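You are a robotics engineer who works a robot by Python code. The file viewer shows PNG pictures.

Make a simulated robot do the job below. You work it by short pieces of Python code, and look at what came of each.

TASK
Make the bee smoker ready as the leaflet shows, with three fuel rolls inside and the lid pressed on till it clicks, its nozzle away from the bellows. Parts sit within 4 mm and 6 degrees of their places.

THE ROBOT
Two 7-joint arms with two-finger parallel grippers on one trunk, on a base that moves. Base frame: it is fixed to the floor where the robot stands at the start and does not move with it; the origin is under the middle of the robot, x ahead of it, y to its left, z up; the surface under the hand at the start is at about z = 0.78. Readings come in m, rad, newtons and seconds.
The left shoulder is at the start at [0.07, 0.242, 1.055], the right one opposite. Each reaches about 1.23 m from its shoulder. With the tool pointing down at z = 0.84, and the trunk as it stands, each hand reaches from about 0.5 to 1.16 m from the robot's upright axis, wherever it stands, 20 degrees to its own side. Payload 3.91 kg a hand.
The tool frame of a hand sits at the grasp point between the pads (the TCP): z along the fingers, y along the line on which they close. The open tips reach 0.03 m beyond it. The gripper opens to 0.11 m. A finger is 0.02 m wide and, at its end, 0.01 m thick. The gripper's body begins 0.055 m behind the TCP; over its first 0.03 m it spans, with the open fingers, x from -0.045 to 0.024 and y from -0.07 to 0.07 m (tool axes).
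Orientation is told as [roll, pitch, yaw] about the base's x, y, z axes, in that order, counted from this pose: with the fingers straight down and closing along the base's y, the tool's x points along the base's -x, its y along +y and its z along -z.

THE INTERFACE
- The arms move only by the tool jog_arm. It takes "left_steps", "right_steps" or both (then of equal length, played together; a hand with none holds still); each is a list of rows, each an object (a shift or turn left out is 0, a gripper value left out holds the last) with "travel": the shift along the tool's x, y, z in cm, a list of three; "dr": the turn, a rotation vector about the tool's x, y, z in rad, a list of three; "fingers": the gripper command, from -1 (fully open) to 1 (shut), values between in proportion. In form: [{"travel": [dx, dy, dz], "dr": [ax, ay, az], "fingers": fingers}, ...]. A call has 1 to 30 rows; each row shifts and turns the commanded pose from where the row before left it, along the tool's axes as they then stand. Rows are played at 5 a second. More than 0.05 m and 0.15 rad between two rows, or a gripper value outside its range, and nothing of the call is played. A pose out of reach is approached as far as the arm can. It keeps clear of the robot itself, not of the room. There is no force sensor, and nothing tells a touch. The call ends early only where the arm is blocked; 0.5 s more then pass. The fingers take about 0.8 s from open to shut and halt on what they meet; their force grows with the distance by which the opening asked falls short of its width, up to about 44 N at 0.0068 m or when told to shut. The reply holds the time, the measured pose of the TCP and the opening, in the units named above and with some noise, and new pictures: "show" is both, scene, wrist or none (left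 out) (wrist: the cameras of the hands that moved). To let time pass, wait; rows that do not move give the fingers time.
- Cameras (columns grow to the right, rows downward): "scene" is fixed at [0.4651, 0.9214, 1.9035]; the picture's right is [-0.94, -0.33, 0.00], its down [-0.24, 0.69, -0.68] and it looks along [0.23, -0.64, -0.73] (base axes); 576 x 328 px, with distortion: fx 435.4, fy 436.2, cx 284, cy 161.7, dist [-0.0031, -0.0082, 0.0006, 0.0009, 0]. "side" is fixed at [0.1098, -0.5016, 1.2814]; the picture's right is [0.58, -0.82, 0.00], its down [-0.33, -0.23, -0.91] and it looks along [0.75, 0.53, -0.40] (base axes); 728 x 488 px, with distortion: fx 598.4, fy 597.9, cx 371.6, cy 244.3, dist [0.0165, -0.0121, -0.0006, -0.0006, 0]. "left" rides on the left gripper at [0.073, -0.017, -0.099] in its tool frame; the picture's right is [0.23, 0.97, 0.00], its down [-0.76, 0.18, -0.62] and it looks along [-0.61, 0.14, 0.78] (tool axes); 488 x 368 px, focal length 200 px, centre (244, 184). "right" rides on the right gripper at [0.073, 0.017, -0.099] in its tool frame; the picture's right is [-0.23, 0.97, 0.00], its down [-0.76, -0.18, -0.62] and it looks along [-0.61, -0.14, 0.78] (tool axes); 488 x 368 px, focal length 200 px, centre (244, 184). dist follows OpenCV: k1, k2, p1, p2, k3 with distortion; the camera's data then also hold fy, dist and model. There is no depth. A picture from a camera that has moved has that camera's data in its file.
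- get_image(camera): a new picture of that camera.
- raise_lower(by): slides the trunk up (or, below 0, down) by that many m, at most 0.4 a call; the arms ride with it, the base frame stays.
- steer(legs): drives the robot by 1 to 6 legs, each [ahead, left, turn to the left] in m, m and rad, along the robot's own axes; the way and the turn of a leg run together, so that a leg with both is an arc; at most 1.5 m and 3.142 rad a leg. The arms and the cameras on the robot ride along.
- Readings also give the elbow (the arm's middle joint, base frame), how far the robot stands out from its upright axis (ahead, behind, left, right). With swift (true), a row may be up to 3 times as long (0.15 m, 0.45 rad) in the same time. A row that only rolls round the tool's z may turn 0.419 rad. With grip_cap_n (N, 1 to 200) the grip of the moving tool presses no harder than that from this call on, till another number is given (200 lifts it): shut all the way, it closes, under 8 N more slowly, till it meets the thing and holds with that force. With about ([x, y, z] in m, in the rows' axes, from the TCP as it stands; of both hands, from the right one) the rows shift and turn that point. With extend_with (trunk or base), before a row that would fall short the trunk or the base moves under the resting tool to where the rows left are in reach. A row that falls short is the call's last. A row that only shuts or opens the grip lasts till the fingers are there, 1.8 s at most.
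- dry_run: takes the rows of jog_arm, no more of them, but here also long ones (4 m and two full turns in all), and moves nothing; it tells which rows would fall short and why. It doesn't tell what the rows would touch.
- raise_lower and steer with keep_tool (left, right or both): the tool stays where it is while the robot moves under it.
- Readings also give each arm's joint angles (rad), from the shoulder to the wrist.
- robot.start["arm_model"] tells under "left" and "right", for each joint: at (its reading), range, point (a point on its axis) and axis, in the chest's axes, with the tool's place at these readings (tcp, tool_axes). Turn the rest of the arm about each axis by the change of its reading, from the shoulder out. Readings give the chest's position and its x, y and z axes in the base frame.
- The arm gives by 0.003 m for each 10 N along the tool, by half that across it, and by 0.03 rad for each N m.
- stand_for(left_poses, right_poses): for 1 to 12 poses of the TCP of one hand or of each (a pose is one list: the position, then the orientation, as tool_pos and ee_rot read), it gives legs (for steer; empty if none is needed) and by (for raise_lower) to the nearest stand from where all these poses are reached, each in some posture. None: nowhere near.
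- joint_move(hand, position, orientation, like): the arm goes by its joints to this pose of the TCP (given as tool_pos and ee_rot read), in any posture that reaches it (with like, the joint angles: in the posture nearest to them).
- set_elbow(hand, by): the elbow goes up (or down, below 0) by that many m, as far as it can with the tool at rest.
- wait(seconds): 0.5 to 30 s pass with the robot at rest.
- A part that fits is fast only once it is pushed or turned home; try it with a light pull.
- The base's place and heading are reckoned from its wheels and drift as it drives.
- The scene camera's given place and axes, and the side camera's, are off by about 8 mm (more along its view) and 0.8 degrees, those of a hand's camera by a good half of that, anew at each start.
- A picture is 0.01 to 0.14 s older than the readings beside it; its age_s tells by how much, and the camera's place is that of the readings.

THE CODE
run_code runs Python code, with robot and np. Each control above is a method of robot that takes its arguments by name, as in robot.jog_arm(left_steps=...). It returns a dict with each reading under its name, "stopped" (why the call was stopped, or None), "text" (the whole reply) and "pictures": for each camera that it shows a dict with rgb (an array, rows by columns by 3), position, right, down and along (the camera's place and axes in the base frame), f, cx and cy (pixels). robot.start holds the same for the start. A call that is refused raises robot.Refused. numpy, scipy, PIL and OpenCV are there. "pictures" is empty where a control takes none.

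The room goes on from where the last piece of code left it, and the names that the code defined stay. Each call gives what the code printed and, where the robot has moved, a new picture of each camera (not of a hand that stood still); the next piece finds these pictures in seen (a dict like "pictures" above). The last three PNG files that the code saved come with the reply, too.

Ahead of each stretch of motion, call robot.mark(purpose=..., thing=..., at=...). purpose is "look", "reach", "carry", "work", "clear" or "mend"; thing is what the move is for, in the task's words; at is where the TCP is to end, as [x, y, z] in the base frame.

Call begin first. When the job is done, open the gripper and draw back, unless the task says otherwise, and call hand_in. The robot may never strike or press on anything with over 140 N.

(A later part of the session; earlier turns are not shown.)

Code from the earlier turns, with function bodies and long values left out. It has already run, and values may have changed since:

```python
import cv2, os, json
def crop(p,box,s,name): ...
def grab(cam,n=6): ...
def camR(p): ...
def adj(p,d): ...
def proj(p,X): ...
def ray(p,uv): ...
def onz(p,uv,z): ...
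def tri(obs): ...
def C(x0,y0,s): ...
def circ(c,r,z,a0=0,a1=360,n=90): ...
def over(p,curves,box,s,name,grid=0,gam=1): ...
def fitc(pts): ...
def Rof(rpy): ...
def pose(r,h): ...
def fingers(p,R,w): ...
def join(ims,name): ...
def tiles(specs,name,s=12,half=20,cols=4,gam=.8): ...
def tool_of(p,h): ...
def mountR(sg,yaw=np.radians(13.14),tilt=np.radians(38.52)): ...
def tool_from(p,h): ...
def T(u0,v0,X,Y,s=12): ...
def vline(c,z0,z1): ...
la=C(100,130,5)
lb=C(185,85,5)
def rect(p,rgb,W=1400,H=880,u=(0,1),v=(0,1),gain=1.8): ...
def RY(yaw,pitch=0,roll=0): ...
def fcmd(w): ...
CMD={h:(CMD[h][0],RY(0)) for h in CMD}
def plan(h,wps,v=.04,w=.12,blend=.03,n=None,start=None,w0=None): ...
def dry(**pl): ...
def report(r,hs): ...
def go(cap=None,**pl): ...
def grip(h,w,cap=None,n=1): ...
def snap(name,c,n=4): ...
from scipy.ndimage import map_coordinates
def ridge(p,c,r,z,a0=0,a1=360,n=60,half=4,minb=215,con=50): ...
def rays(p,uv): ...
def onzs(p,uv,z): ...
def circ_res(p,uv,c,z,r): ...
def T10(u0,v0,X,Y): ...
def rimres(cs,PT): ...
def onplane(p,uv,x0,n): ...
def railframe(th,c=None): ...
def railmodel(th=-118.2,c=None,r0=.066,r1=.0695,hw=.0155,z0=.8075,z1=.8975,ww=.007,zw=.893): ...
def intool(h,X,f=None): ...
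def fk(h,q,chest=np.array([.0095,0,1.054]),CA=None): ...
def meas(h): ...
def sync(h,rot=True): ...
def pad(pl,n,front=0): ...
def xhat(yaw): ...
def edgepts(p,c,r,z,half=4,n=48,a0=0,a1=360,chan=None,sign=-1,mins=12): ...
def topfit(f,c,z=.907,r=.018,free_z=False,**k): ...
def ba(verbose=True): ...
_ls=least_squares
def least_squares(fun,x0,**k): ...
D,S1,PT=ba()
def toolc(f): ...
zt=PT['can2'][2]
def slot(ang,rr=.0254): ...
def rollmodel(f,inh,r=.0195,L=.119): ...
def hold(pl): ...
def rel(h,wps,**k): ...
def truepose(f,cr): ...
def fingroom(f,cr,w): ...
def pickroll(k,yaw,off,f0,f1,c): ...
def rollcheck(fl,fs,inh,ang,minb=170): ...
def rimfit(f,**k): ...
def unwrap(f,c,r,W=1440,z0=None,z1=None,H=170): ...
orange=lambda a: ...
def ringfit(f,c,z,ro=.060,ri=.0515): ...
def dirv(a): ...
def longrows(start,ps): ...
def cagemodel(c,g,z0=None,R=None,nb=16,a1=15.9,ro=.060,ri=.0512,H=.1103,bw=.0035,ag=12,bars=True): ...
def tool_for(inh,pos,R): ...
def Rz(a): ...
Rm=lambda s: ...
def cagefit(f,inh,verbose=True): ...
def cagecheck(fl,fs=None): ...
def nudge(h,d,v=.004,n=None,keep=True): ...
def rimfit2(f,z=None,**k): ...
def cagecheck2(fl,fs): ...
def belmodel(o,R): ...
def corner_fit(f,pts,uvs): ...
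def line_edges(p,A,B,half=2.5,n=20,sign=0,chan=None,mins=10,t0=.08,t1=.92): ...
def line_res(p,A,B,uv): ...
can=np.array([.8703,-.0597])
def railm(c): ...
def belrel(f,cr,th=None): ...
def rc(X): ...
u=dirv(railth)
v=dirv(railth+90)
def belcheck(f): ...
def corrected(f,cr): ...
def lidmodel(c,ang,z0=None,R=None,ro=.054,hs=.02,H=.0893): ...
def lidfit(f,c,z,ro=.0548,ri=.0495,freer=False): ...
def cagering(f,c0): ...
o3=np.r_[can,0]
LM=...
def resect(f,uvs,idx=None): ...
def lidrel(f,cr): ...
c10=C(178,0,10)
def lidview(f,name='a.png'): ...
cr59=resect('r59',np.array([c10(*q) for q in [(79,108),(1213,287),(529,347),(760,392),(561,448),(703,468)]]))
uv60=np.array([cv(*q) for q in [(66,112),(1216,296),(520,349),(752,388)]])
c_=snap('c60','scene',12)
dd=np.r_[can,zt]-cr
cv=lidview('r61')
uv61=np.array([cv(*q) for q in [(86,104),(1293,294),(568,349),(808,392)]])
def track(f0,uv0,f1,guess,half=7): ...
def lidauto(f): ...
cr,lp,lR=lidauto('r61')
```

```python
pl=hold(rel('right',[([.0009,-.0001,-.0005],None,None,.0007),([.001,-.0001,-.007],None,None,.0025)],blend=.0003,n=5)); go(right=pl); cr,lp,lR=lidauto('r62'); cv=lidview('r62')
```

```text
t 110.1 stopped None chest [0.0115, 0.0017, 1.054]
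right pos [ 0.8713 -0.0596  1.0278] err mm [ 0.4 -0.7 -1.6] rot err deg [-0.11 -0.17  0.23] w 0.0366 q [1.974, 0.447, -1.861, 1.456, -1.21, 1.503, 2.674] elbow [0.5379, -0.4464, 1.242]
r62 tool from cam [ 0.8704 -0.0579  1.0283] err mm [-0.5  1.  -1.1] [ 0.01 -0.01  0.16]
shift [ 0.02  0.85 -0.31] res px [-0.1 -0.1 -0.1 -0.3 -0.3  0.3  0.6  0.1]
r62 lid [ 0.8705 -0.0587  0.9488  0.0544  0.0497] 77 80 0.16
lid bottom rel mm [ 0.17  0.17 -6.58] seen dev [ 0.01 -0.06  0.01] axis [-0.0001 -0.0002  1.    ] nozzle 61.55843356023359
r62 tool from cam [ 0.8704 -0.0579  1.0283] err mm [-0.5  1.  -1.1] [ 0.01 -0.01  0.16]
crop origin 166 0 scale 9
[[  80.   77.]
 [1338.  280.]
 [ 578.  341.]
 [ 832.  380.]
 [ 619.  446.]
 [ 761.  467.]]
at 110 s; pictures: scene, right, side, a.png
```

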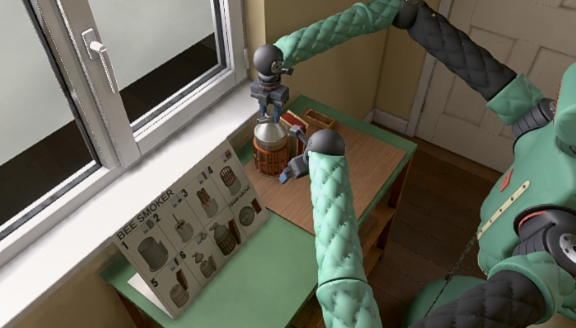

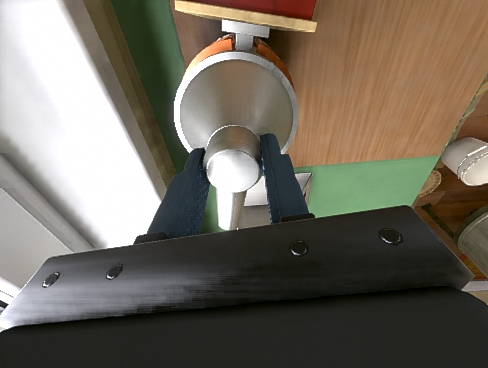

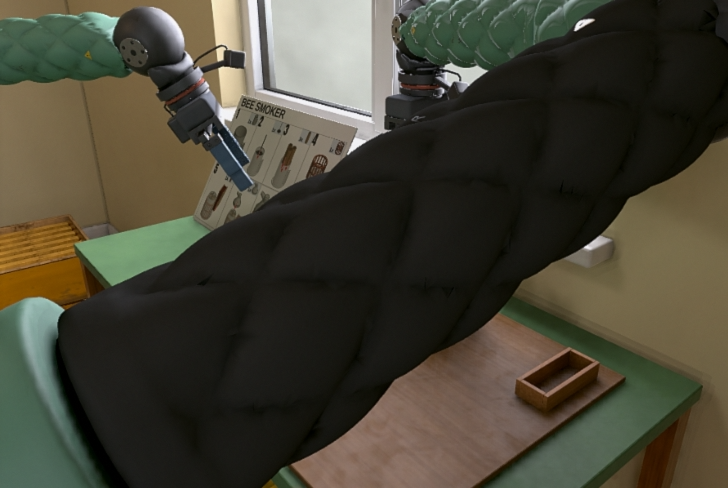

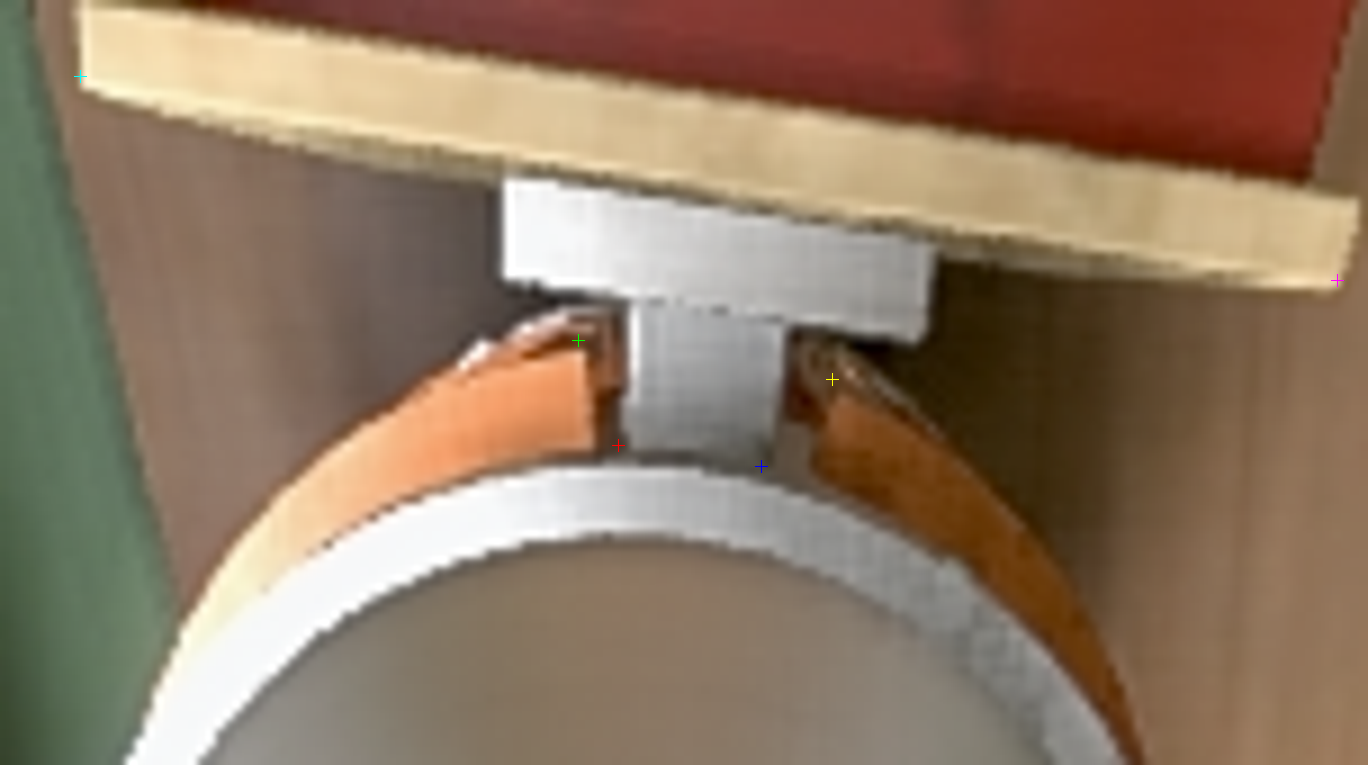

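```python
robot.mark(purpose='work',thing='lid',at=[.8705,-.059,1.02])
nudge('right',[0,0,-.0105],v=.0035); cr,lp,lR=lidauto('r63')
```

```text
t 111.2 stopped None chest [0.0101, 0.0013, 1.0549]
right pos [ 0.8712 -0.0589  1.0237] err mm [0.3 0.  4.8] rot err deg [ 0.02 -0.08  0.23] w 0.0366 q [1.967, 0.447, -1.862, 1.454, -1.215, 1.499, 2.672] elbow [0.5378, -0.4435, 1.2426]
r63 tool from cam [ 0.8719 -0.0588  1.0219] err mm [1.  0.1 3. ] [-0.03 -0.16  0.21]
shift [ 1.77  0.09 -1.24] res px [-0.2 -0.3  0.   0.2 -0.4  0.1  0.7  0.2]
r63 lid [ 0.8722 -0.0598  0.9425  0.0544  0.0497] 81 77 0.17
lid bottom rel mm [  0.17  -0.1  -12.03] seen dev [ 0.03 -0.11  0.02] axis [-0.0027  0.0006  1.    ] nozzle 61.61076650537277
at 111 s; pictures: scene, right, side
```

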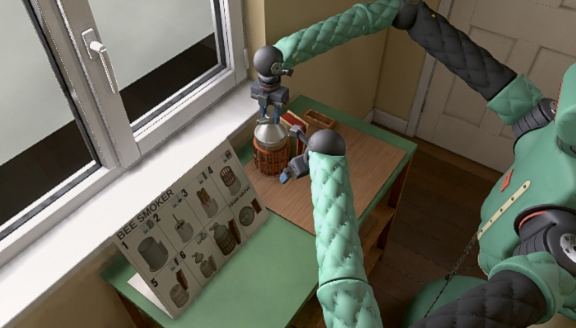

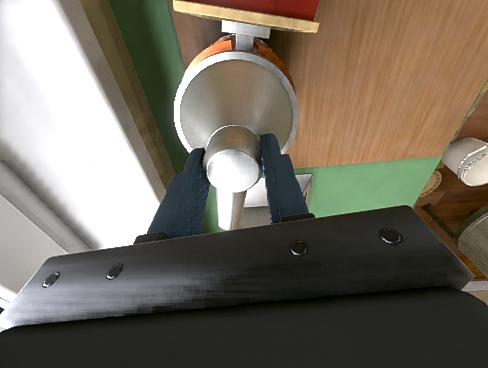

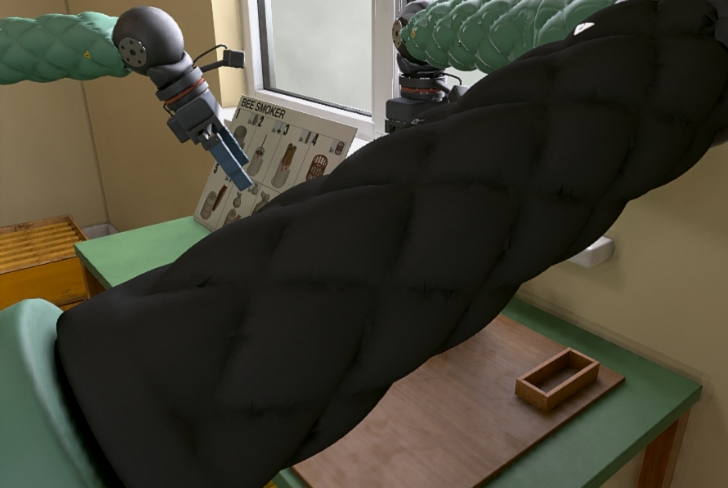

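```python
def bspan(f,f0='r63'):
    uv0=track('r60',uv60,f0,proj(S1[f0],LM[:4])); uv=track(f0,uv0,f,proj(S1[f],LM[:4]))
    a=np.linalg.norm(uv0[0]-uv0[1]);b=np.linalg.norm(uv[0]-uv[1]); print(f,'camera height change vs',f0,'mm',round(1000*.183*(a/b-1),2),np.round(uv-uv0,2).tolist())
bspan('r62')
nudge('right',[0,0,-.0065],v=.003); cr,lp,lR=lidauto('r64'); bspan('r64')
```

```text
r62 camera height change vs r63 mm 4.91 [[1.69, -0.19], [-2.13, -0.26], [0.02, -0.76], [-0.55, -0.78]]
t 112.1 stopped None chest [0.0099, 0.0018, 1.0545]
right pos [ 0.8701 -0.0595  1.0217] err mm [-0.8 -0.6  9.3] rot err deg [ 0.02 -0.08  0.23] w 0.0366 q [1.965, 0.447, -1.862, 1.452, -1.215, 1.499, 2.67] elbow [0.5392, -0.443, 1.2375]
r64 tool from cam [ 0.8713 -0.0591  1.0223] err mm [ 0.5 -0.2  9.9] [-0.03 -0.03  0.31]
shift [ 1.09 -0.48 -0.46] res px [ 0.1 -0.4 -0.1  0.  -0.6  0.3  0.6  0.1]
r64 lid [ 0.8713 -0.06    0.9428  0.0544  0.0497] 80 80 0.18
lid bottom rel mm [  0.09   0.24 -12.47] seen dev [-0.13 -0.09 -0.02] axis [-0.0005  0.0005  1.    ] nozzle 61.71374792848299
r64 camera height change vs r63 mm -0.62 [[-0.25, -0.48], [0.19, -0.12], [-0.03, -0.38], [-0.0, -0.21]]
at 112 s; pictures: scene, side
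```

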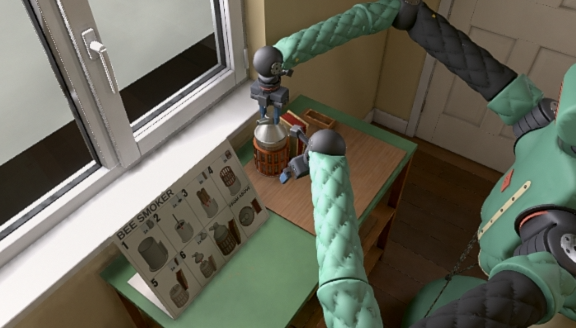

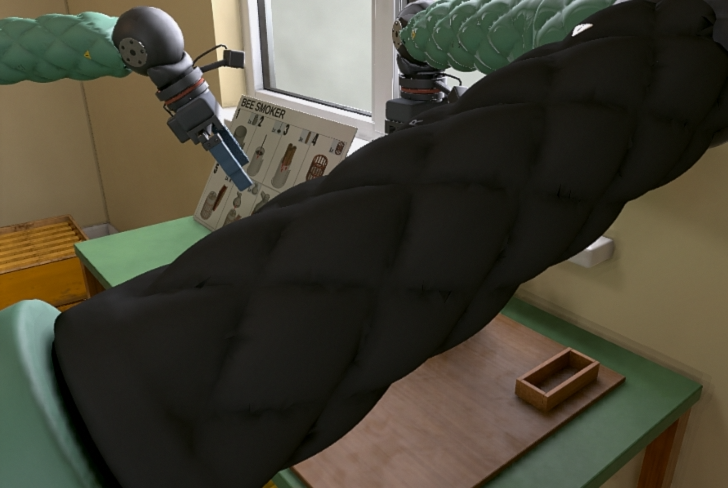

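```python
robot.mark(purpose='work',thing='lid',at=[.8705,-.059,1.026])
c64=snap('c64','scene',10)
nudge('right',[0,0,.0158],v=.005); cr,lp,lR=lidauto('r65'); bspan('r65'); c65=snap('c65','scene',10)
join([crop(c64,(245,105,315,185),9,'a.png'),crop(c65,(245,105,315,185),9,'a.png')],'a.png')
join([crop(S1['r64'],(150,0,340,130),3.7,'b.png'),crop(S1['r65'],(150,0,340,130),3.7,'b.png')],'b.png')
```

```text
t 113.7 stopped None chest [0.01, 0.002, 1.055]
right pos [ 0.87   -0.0595  1.0265] err mm [-0.9 -0.6 -1.7] rot err deg [-0.11 -0.17  0.23] w 0.0366 q [1.972, 0.45, -1.859, 1.459, -1.213, 1.504, 2.674] elbow [0.5384, -0.4435, 1.2397]
r65 tool from cam [ 0.8702 -0.0588  1.0284] err mm [-0.7  0.1  0.2] [-0.14 -0.17  0.24]
shift [ 1.09 -0.13  0.31] res px [ 0.2 -0.5 -0.3  0.3 -0.4  0.1  0.4  0.1]
r65 lid [ 0.8704 -0.0599  0.9489  0.0544  0.0497] 80 80 0.2
lid bottom rel mm [-0.84 -0.04 -7.1 ] seen dev [-0.11 -0.04  0.01] axis [-0.003   0.0025  1.    ] nozzle 61.63892892788909
r65 camera height change vs r63 mm 4.52 [[0.32, 1.23], [-3.05, 0.22], [-0.74, 0.31], [-1.26, 0.16]]
at 114 s; pictures: scene, right, side, a.png, b.png
```

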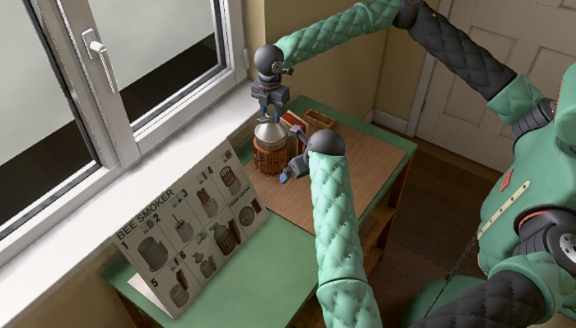

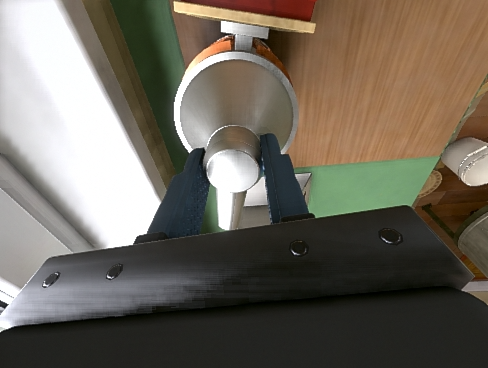

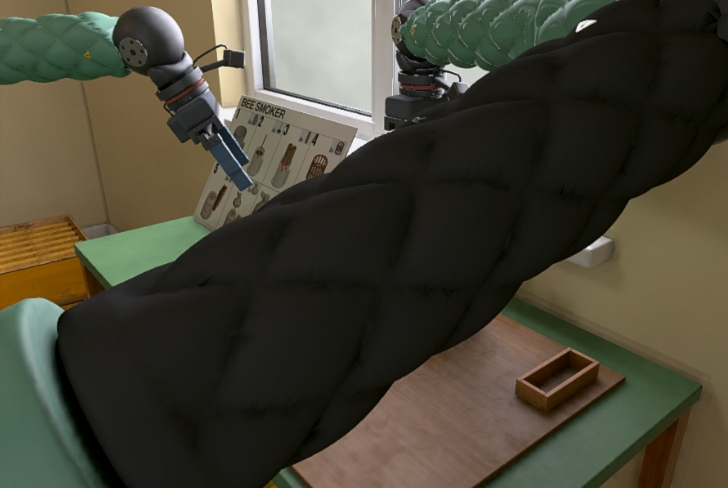

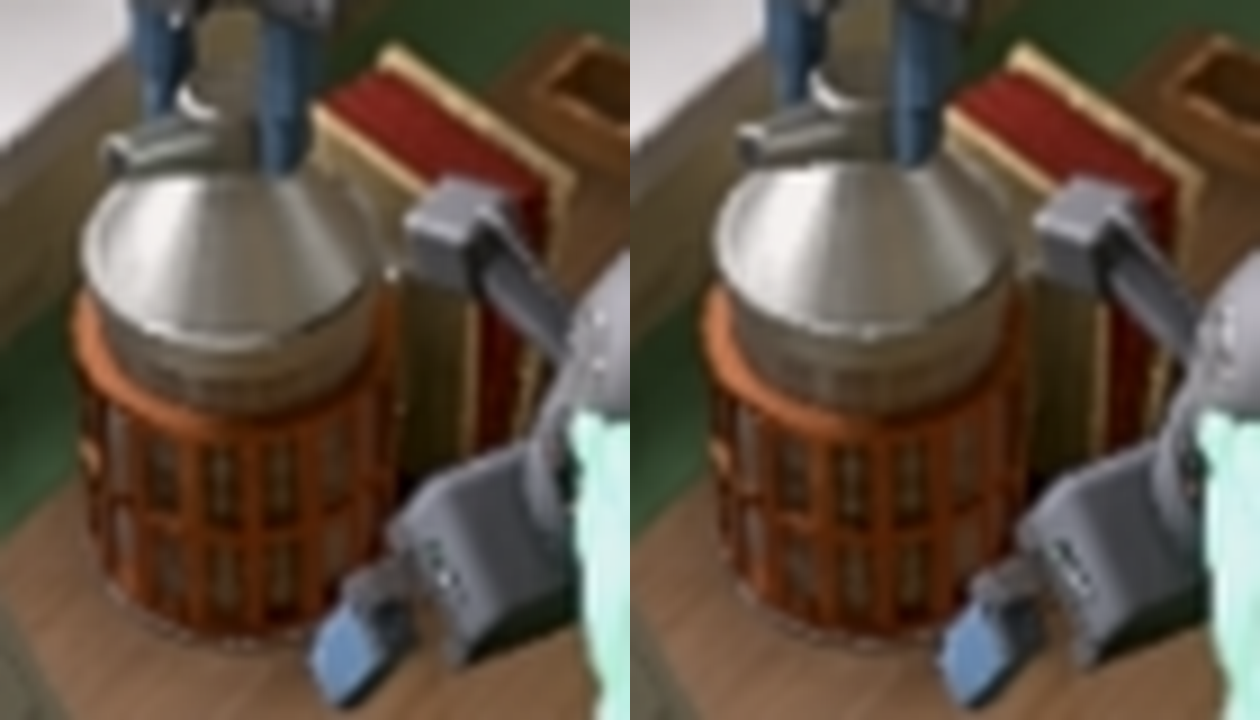

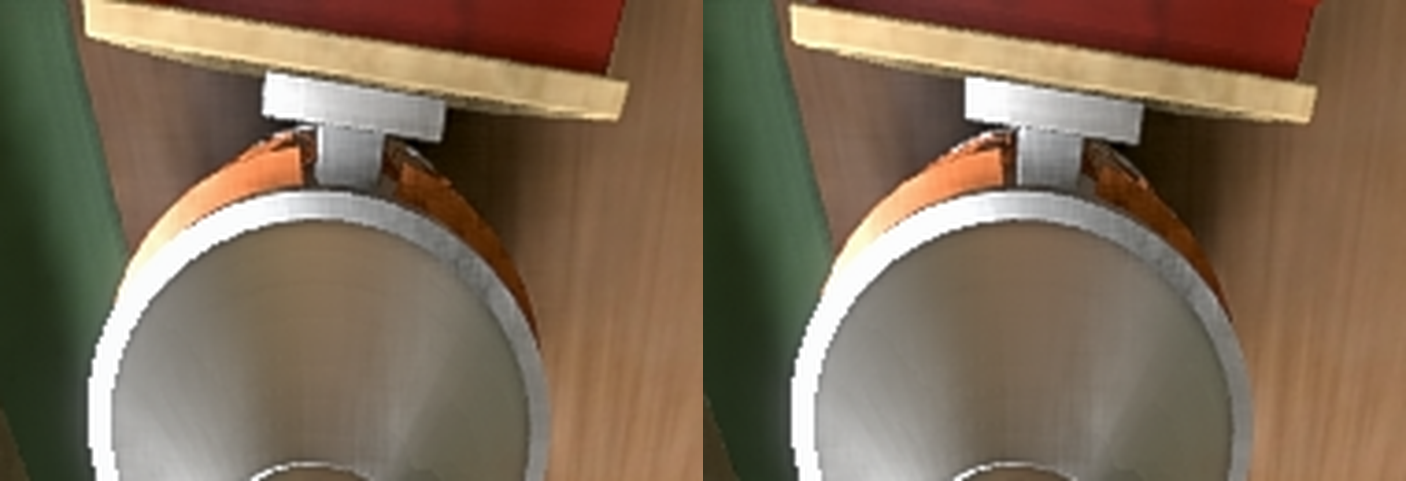

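```python
pl_=snap('l66','left',16)
TL=tri([(S1['scene'],la(66,530)),(S1['side'],lb(287,47))]);BL=tri([(S1['scene'],la(372,945)),(S1['side'],lb(42,668))]);TR=tri([(S1['side'],lb(862,216)),(S1['scene'],la(640,38)),(S1['r4'],(424,165))])
Wd=np.linalg.norm(TR-TL);Hd=np.linalg.norm(BL-TL);print(Wd,Hd)
im=rect(pl_,pl_['rgb'],W=int(.5*Wd*6000),H=int(.48*Hd*6000),u=(.48,.98),v=(.52,1.0),gain=1.7); im.save('a.png'); print(im.size)
crop(pl_,(0,60,125,140),11,'b.png')
```

```text
l66 tool from cam [0.6913 0.1522 1.0395] err mm [ 1.3  2.2 -0.5] [ 0.02  0.47 -0.03]
0.4170126672201263 0.2983540963985284
(1251, 859)
at 114 s; pictures: a.png, b.png
```

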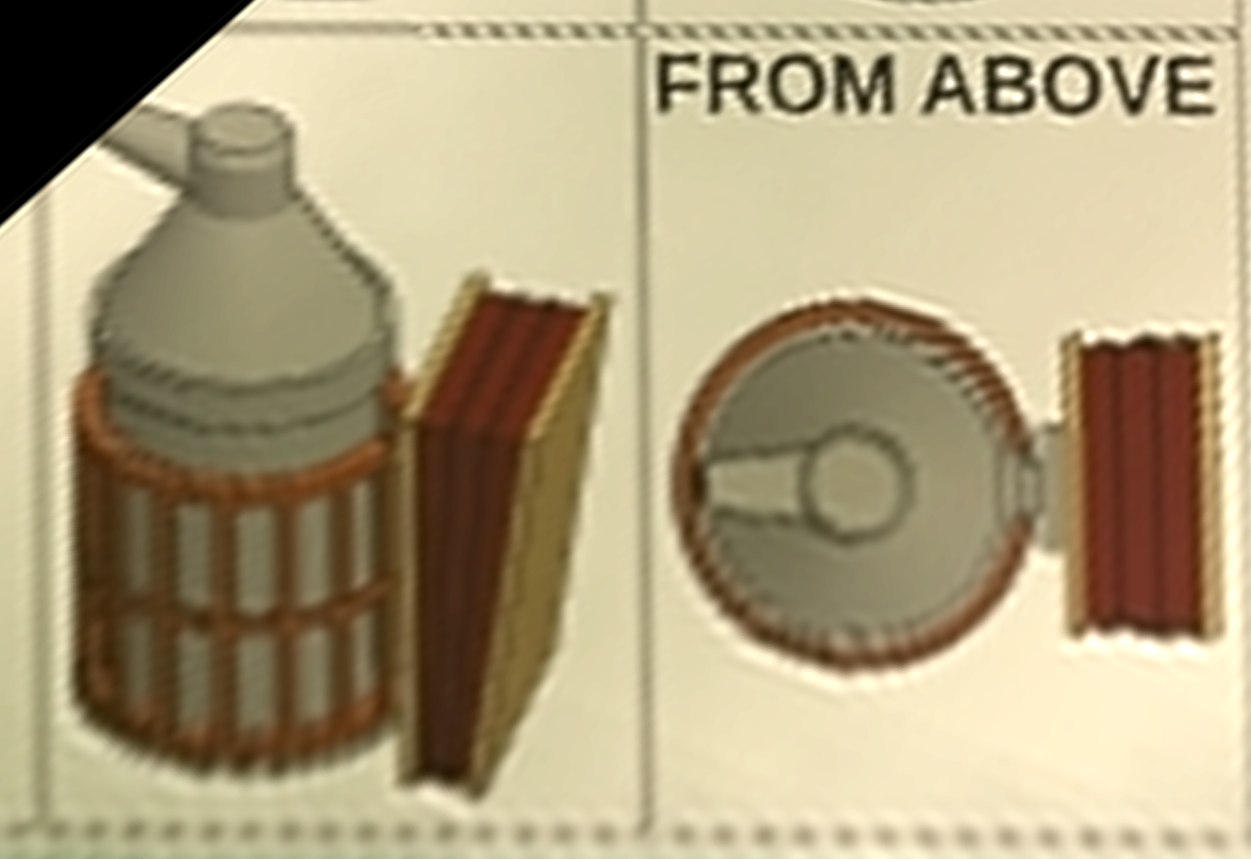

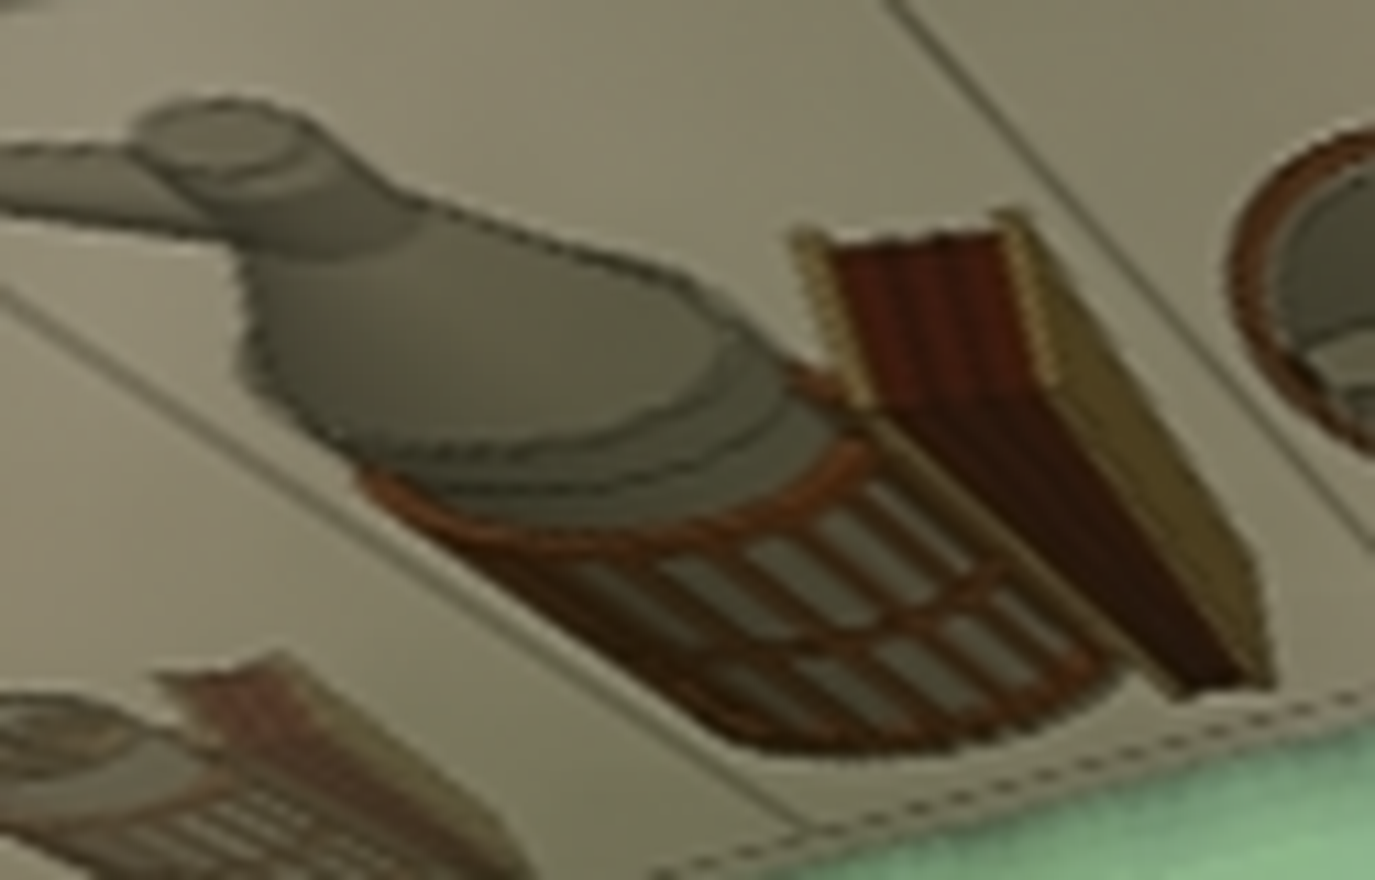

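```python
import inspect
from PIL import Image
for c in ('right','left','scene','side'):
    snap('n_'+c,c,6)
def sv(f,name,sc=2):
    im=Image.fromarray(np.clip(S1[f]['rgb'],0,255).astype(np.uint8)); im=im.resize((im.width*sc,im.height*sc),Image.LANCZOS); im.save(name)
sv('n_right','a.png'); sv('n_left','b.png'); sv('n_scene','c.png')
```

```text
n_right tool from cam [ 0.8702 -0.0588  1.0284] err mm [-0.7  0.1  0.2] [-0.14 -0.17  0.24]
n_left tool from cam [0.6913 0.1522 1.0395] err mm [ 1.3  2.2 -0.5] [ 0.02  0.47 -0.03]
at 114 s; pictures: a.png, b.png, c.png
```

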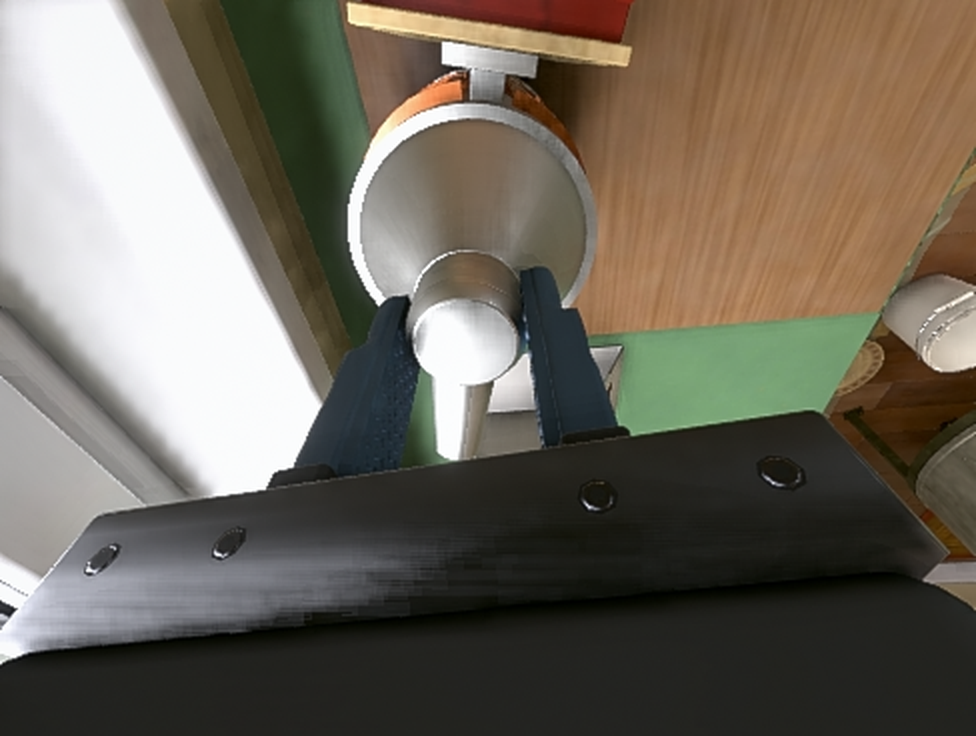

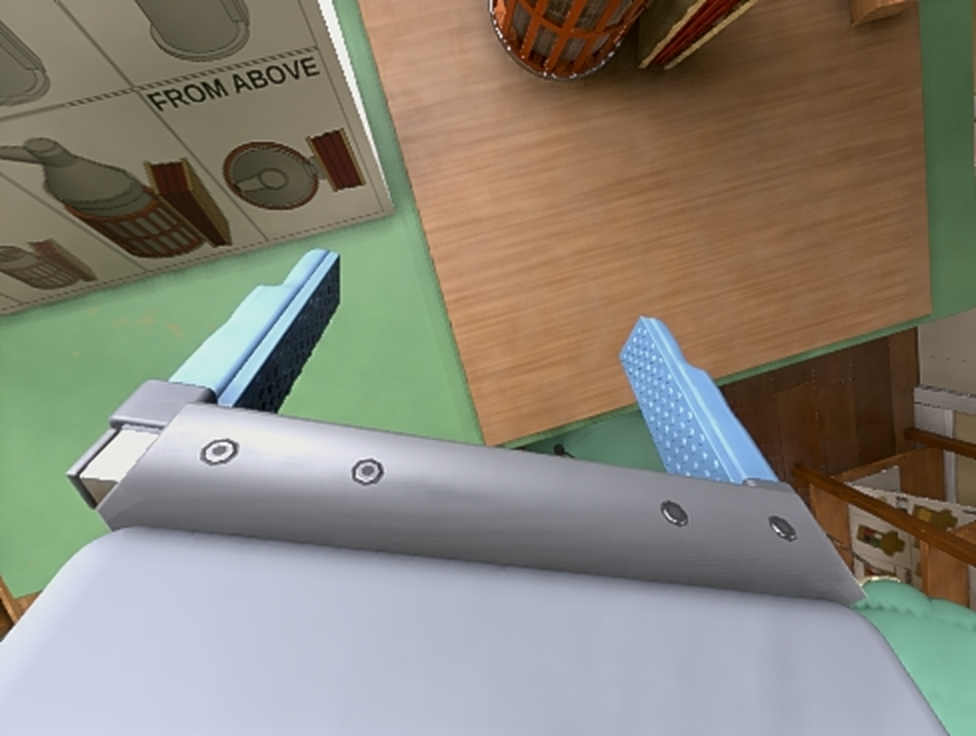

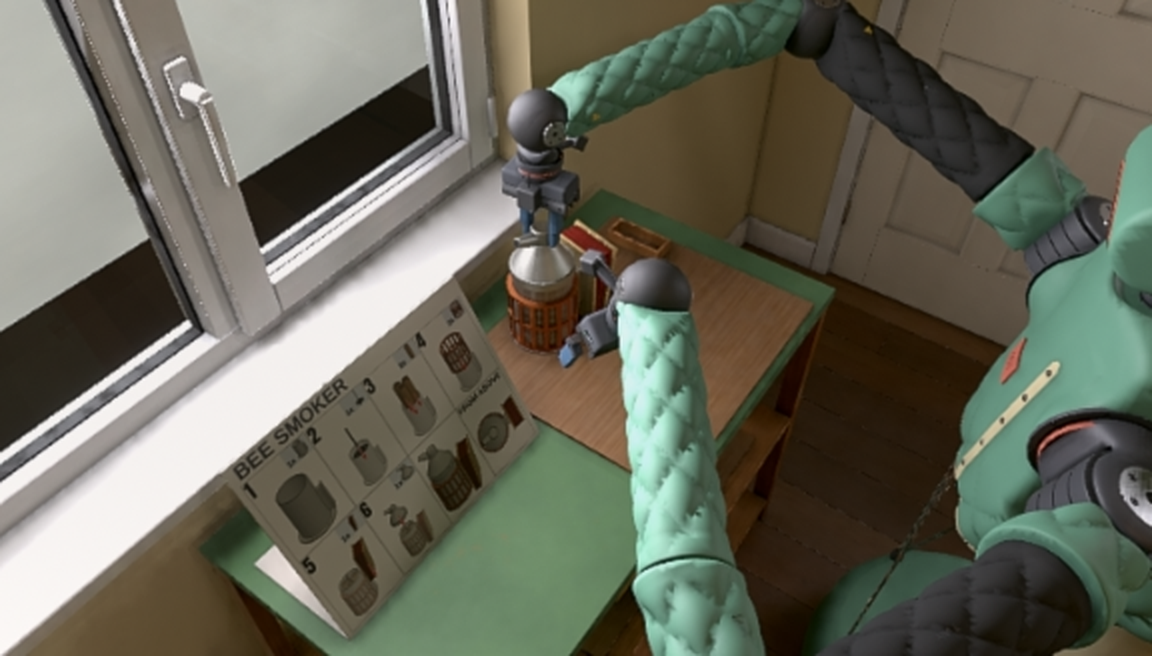

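```python
sv('s52','a.png'); sv('r58','b.png'); sv('r56','c.png')
```

```text
at 114 s; pictures: a.png, b.png, c.png
```

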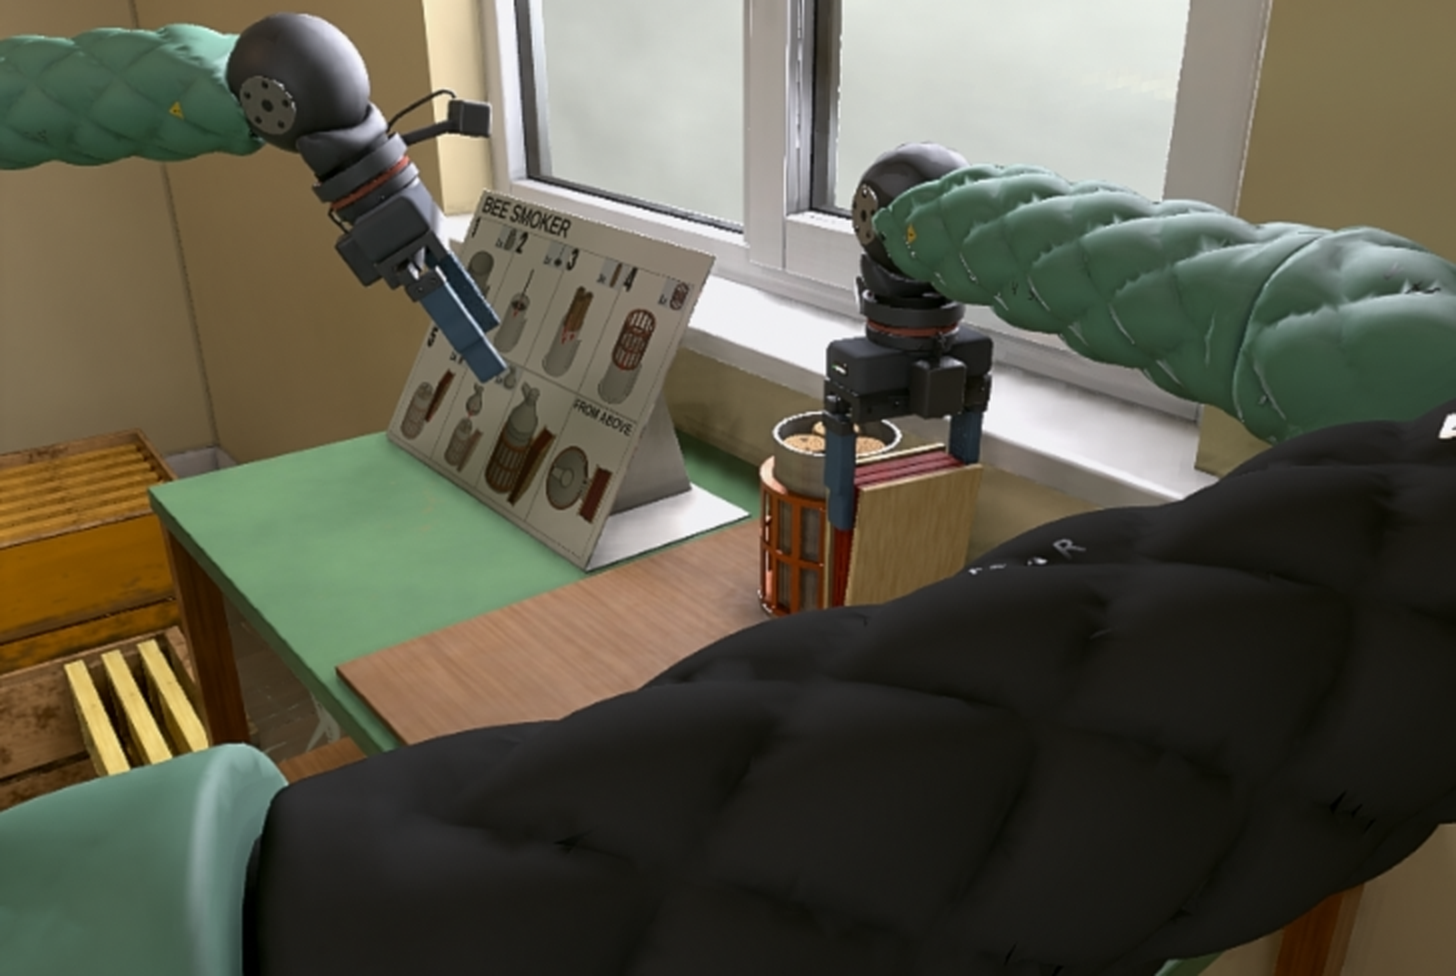

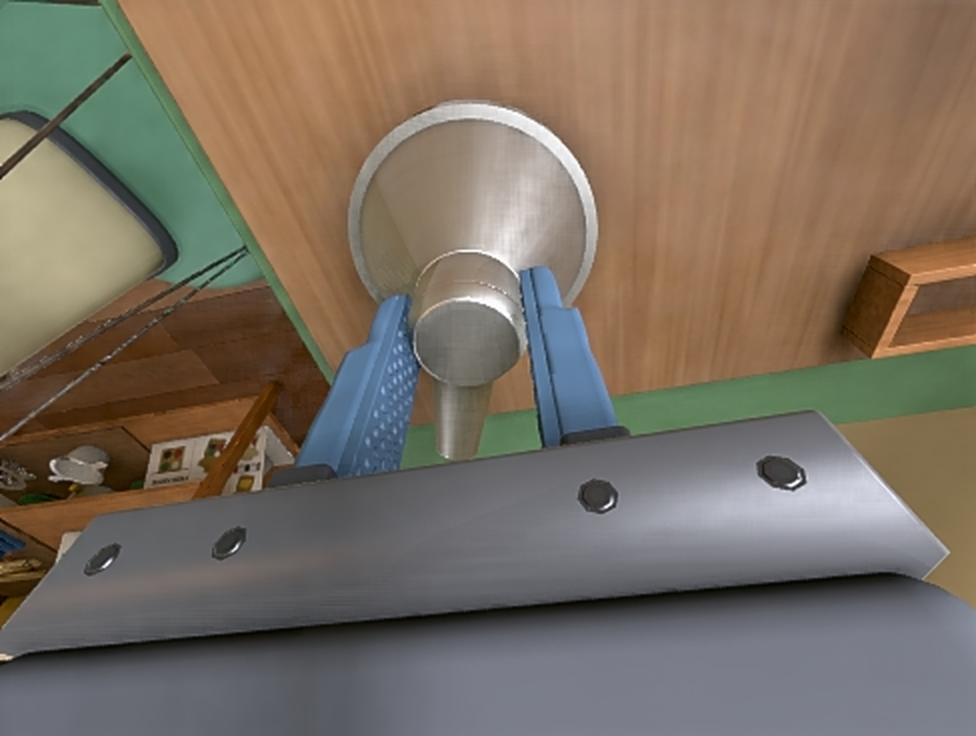

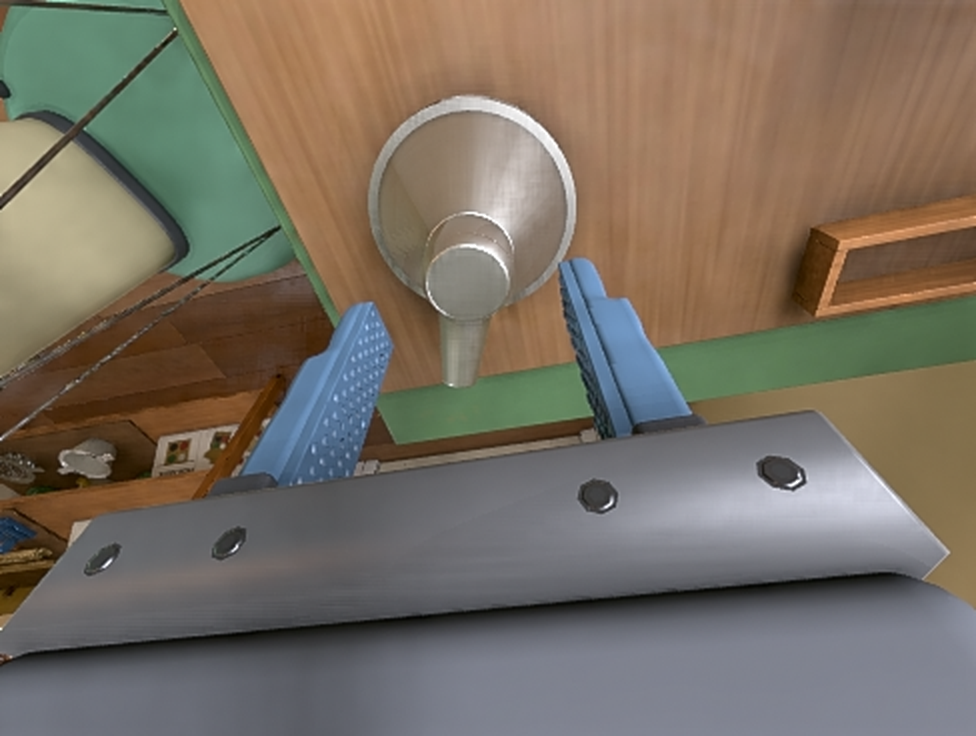

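```python
robot.mark(purpose='mend',thing='lid',at=(CMD['right'][0]+[0,0,.0125]).tolist())
r=nudge('right',[.0006,0,.0125],v=.004,n=4)
cr,lp,lR=lidauto('r67'); print(cr)
c=lidview('r67b')
```

```text
t 114.8 stopped None chest [0.01, 0.0019, 1.0546]
right pos [ 0.8724 -0.0594  1.0407] err mm [ 0.9 -0.5  0. ] rot err deg [-0.11 -0.17  0.23] w 0.0366 q [1.991, 0.443, -1.868, 1.443, -1.194, 1.511, 2.663] elbow [0.5349, -0.4387, 1.2512]
r67 tool from cam [ 0.8719 -0.0595  1.0401] err mm [ 0.4 -0.6 -0.5] [-0.11 -0.17  0.17]
shift [ 0.4   0.29 -0.23] res px [-0.1 -0.1 -0.2  0.2 -0.2  0.2  0.6 -0.3]
r67 lid [ 0.8721 -0.0605  0.9606  0.0544  0.0497] 83 80 0.21
lid bottom rel mm [ 1.54 -1.09  5.18] seen dev [-0.09 -0.06 -0.01] axis [-0.003   0.0019  1.    ] nozzle 61.56697311509831
[ 0.8707 -0.0594  0.9385]
r67b tool from cam [ 0.8719 -0.0595  1.0401] err mm [ 0.4 -0.6 -0.5] [-0.11 -0.17  0.17]
crop origin 174 1 scale 9
[[  79.   94.]
 [1253.  283.]
 [ 537.  339.]
 [ 777.  376.]
 [ 573.  438.]
 [ 709.  458.]]
at 115 s; pictures: scene, right, side, a.png
```

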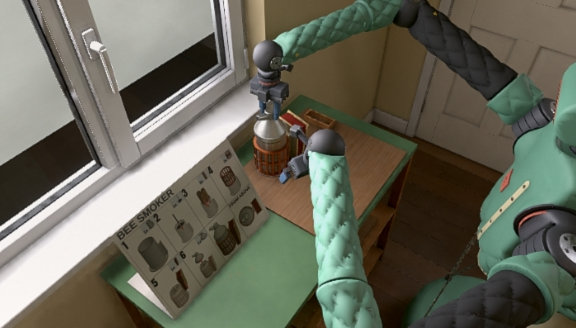

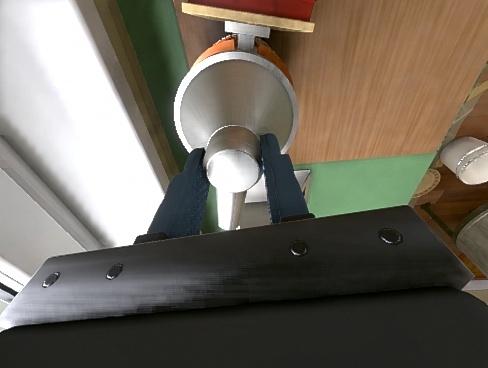

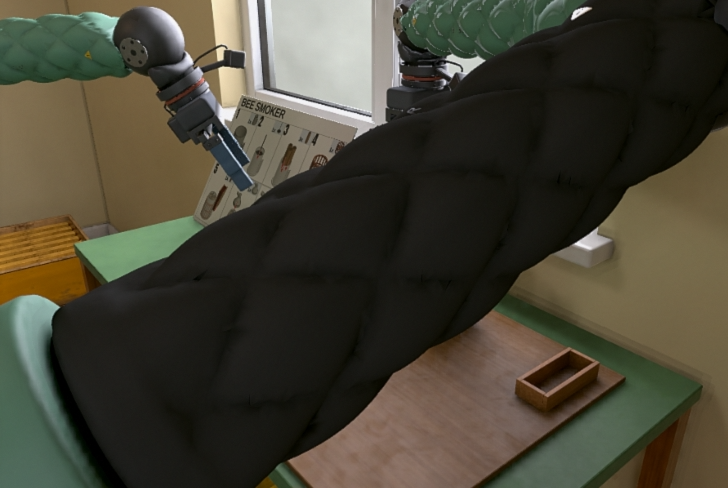

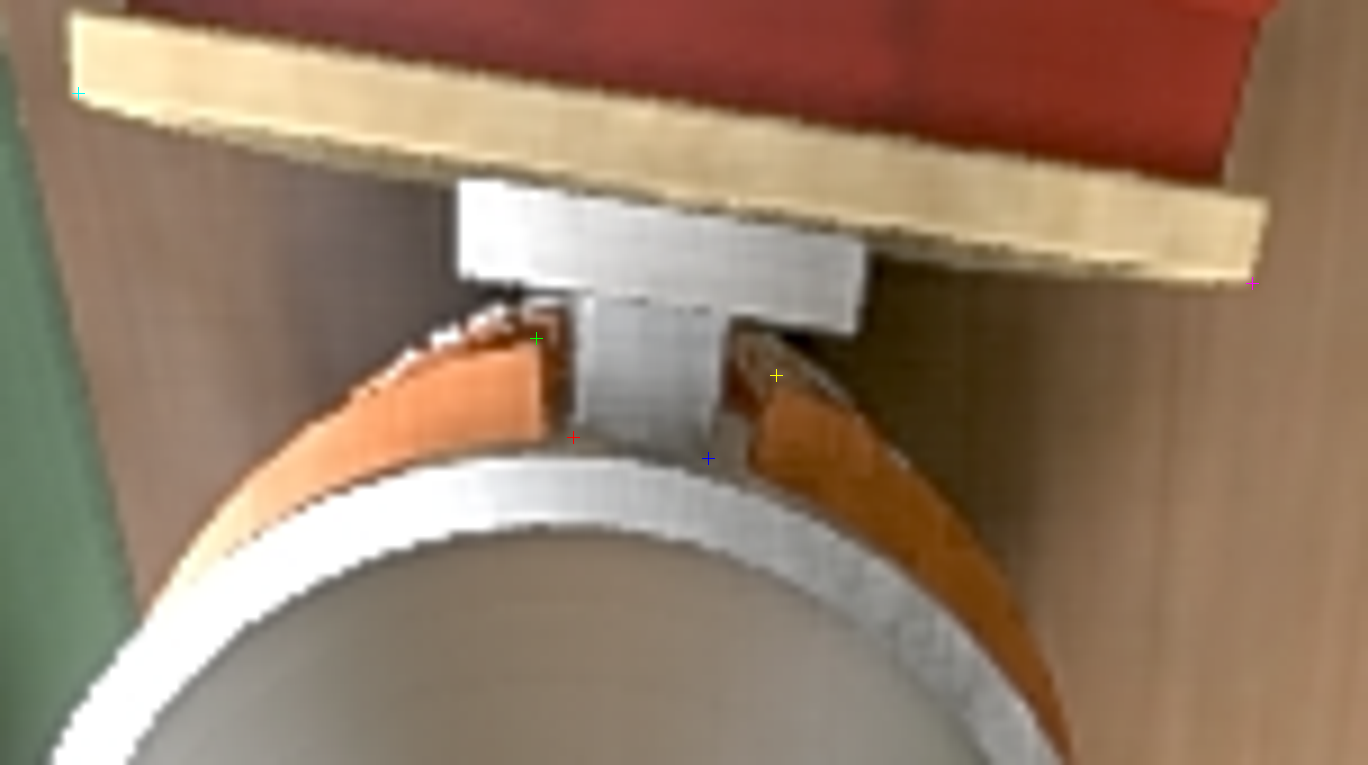

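```python
robot.mark(purpose='mend',thing='lid',at=(CMD['right'][0]+[-.0005,.0003,-.011]).tolist())
pl=rel('right',[([-.0006,.0004,-.003],None,None,.003),([-.0005,.0003,-.011],None,None,.003)],n=5)
r=go(right=hold(pl))
cr,lp,lR=lidauto('r68'); print(cr); bspan('r68')
```

```text
t 116.1 stopped None chest [0.0101, 0.0019, 1.0546]
right pos [ 0.871 -0.058  1.028] err mm [ 0.   0.6 -1.7] rot err deg [-0.11 -0.17  0.23] w 0.0366 q [1.981, 0.445, -1.871, 1.454, -1.203, 1.497, 2.67] elbow [0.534, -0.4424, 1.2447]
r68 tool from cam [ 0.8705 -0.0588  1.0275] err mm [-0.5 -0.2 -2.1] [-0.11 -0.17  0.18]
shift [-0.16 -0.07 -0.49] res px [-0.  -0.1 -0.1 -0.2 -0.5  0.3  0.7  0.2]
r68 lid [ 0.8707 -0.0598  0.9481  0.0544  0.0497] 81 81 0.2
lid bottom rel mm [ 0.68 -0.01 -7.16] seen dev [-0.1  -0.06 -0.01] axis [-0.003   0.0019  1.    ] nozzle 61.58142424803353
[ 0.8701 -0.0598  0.9382]
r68 camera height change vs r63 mm 4.26 [[2.18, -0.28], [-1.15, -0.29], [0.92, -0.65], [0.18, -0.8]]
at 116 s; pictures: scene, right, side
```

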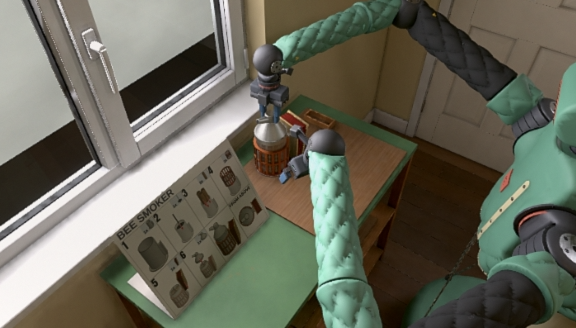

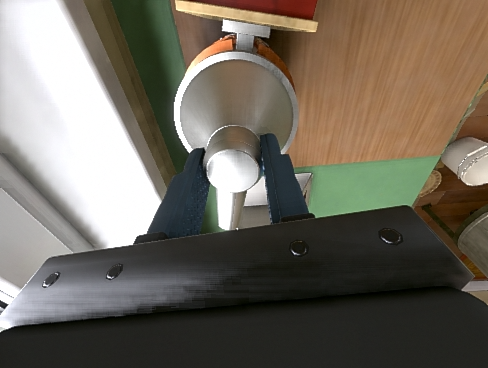

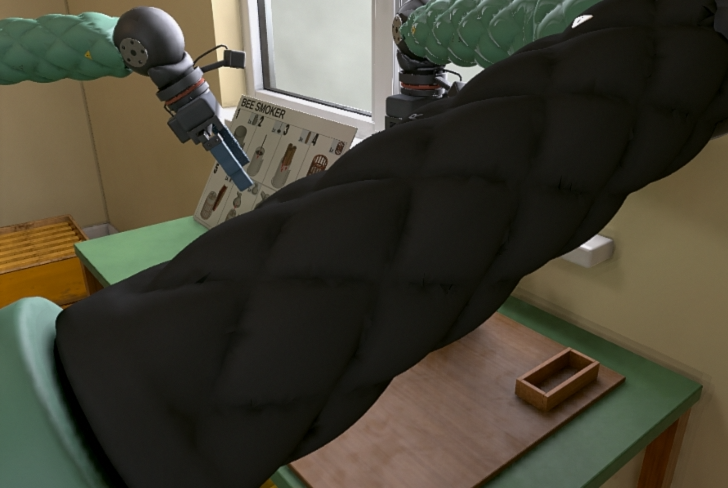

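```python
for f in ('r61','r62','r63','r64','r65'):
    print('--',f); cr,lp,lR=lidauto(f); print('cr',cr,'tool',toolc(f)[0]); bspan(f)
```

```text
-- r61
shift [-0.06  1.16 -0.61] res px [-0.1 -0.2  0.1 -0.  -0.2  0.2  0.2  0.1]
r61 lid [ 0.8691 -0.0584  0.9556  0.0544  0.0497] 77 79 0.18
lid bottom rel mm [-1.12  0.22  0.48] seen dev [ 0.04 -0.08  0.05] axis [-0.0028  0.0015  1.    ] nozzle 61.557552753549814
cr [ 0.8702 -0.0585  0.9381] tool [ 0.8688 -0.0574  1.0351]
r61 camera height change vs r63 mm 12.95 [[2.8, 1.38], [-6.63, -0.14], [-0.87, -0.47], [-1.74, -0.72]]
-- r62
shift [ 0.02  0.85 -0.31] res px [-0.1 -0.1 -0.1 -0.3 -0.3  0.3  0.6  0.1]
r62 lid [ 0.8705 -0.0587  0.9488  0.0544  0.0497] 77 79 0.16
lid bottom rel mm [ 0.17  0.17 -6.58] seen dev [ 0.   -0.05  0.  ] axis [-0.0001 -0.0002  1.    ] nozzle 61.55843356023359
cr [ 0.8703 -0.0588  0.9384] tool [ 0.8704 -0.0579  1.0283]
r62 camera height change vs r63 mm 4.91 [[1.69, -0.19], [-2.13, -0.26], [0.02, -0.76], [-0.55, -0.78]]
-- r63
shift [ 1.77  0.09 -1.24] res px [-0.2 -0.3  0.   0.2 -0.4  0.1  0.7  0.2]
r63 lid [ 0.8722 -0.0598  0.9425  0.0544  0.0497] 81 77 0.17
lid bottom rel mm [  0.17  -0.1  -12.03] seen dev [ 0.03 -0.11  0.02] axis [-0.0027  0.0006  1.    ] nozzle 61.61076650537277
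cr [ 0.8721 -0.0596  0.9375] tool [ 0.8719 -0.0588  1.0219]
r63 camera height change vs r63 mm 0.0 [[-0.0, 0.0], [-0.0, 0.0], [-0.0, 0.0], [0.0, -0.0]]
-- r64
shift [ 1.09 -0.48 -0.46] res px [ 0.1 -0.4 -0.1  0.  -0.6  0.3  0.6  0.1]
r64 lid [ 0.8713 -0.06    0.9428  0.0544  0.0497] 80 80 0.18
lid bottom rel mm [  0.09   0.24 -12.47] seen dev [-0.13 -0.09 -0.02] axis [-0.0005  0.0005  1.    ] nozzle 61.71374792848299
cr [ 0.8714 -0.0602  0.9383] tool [ 0.8713 -0.0591  1.0223]
r64 camera height change vs r63 mm -0.62 [[-0.25, -0.48], [0.19, -0.12], [-0.03, -0.38], [-0.0, -0.21]]
-- r65
shift [ 1.09 -0.13  0.31] res px [ 0.2 -0.5 -0.3  0.3 -0.4  0.1  0.4  0.1]
r65 lid [ 0.8704 -0.0599  0.9489  0.0544  0.0497] 80 80 0.2
lid bottom rel mm [-0.84 -0.04 -7.1 ] seen dev [-0.11 -0.04  0.01] axis [-0.003   0.0025  1.    ] nozzle 61.63892892788909
cr [ 0.8714 -0.0598  0.939 ] tool [ 0.8702 -0.0588  1.0284]
r65 camera height change vs r63 mm 4.52 [[0.32, 1.23], [-3.05, 0.22], [-0.74, 0.31], [-1.26, 0.16]]
at 116 s; pictures: none, as the robot has not moved
```

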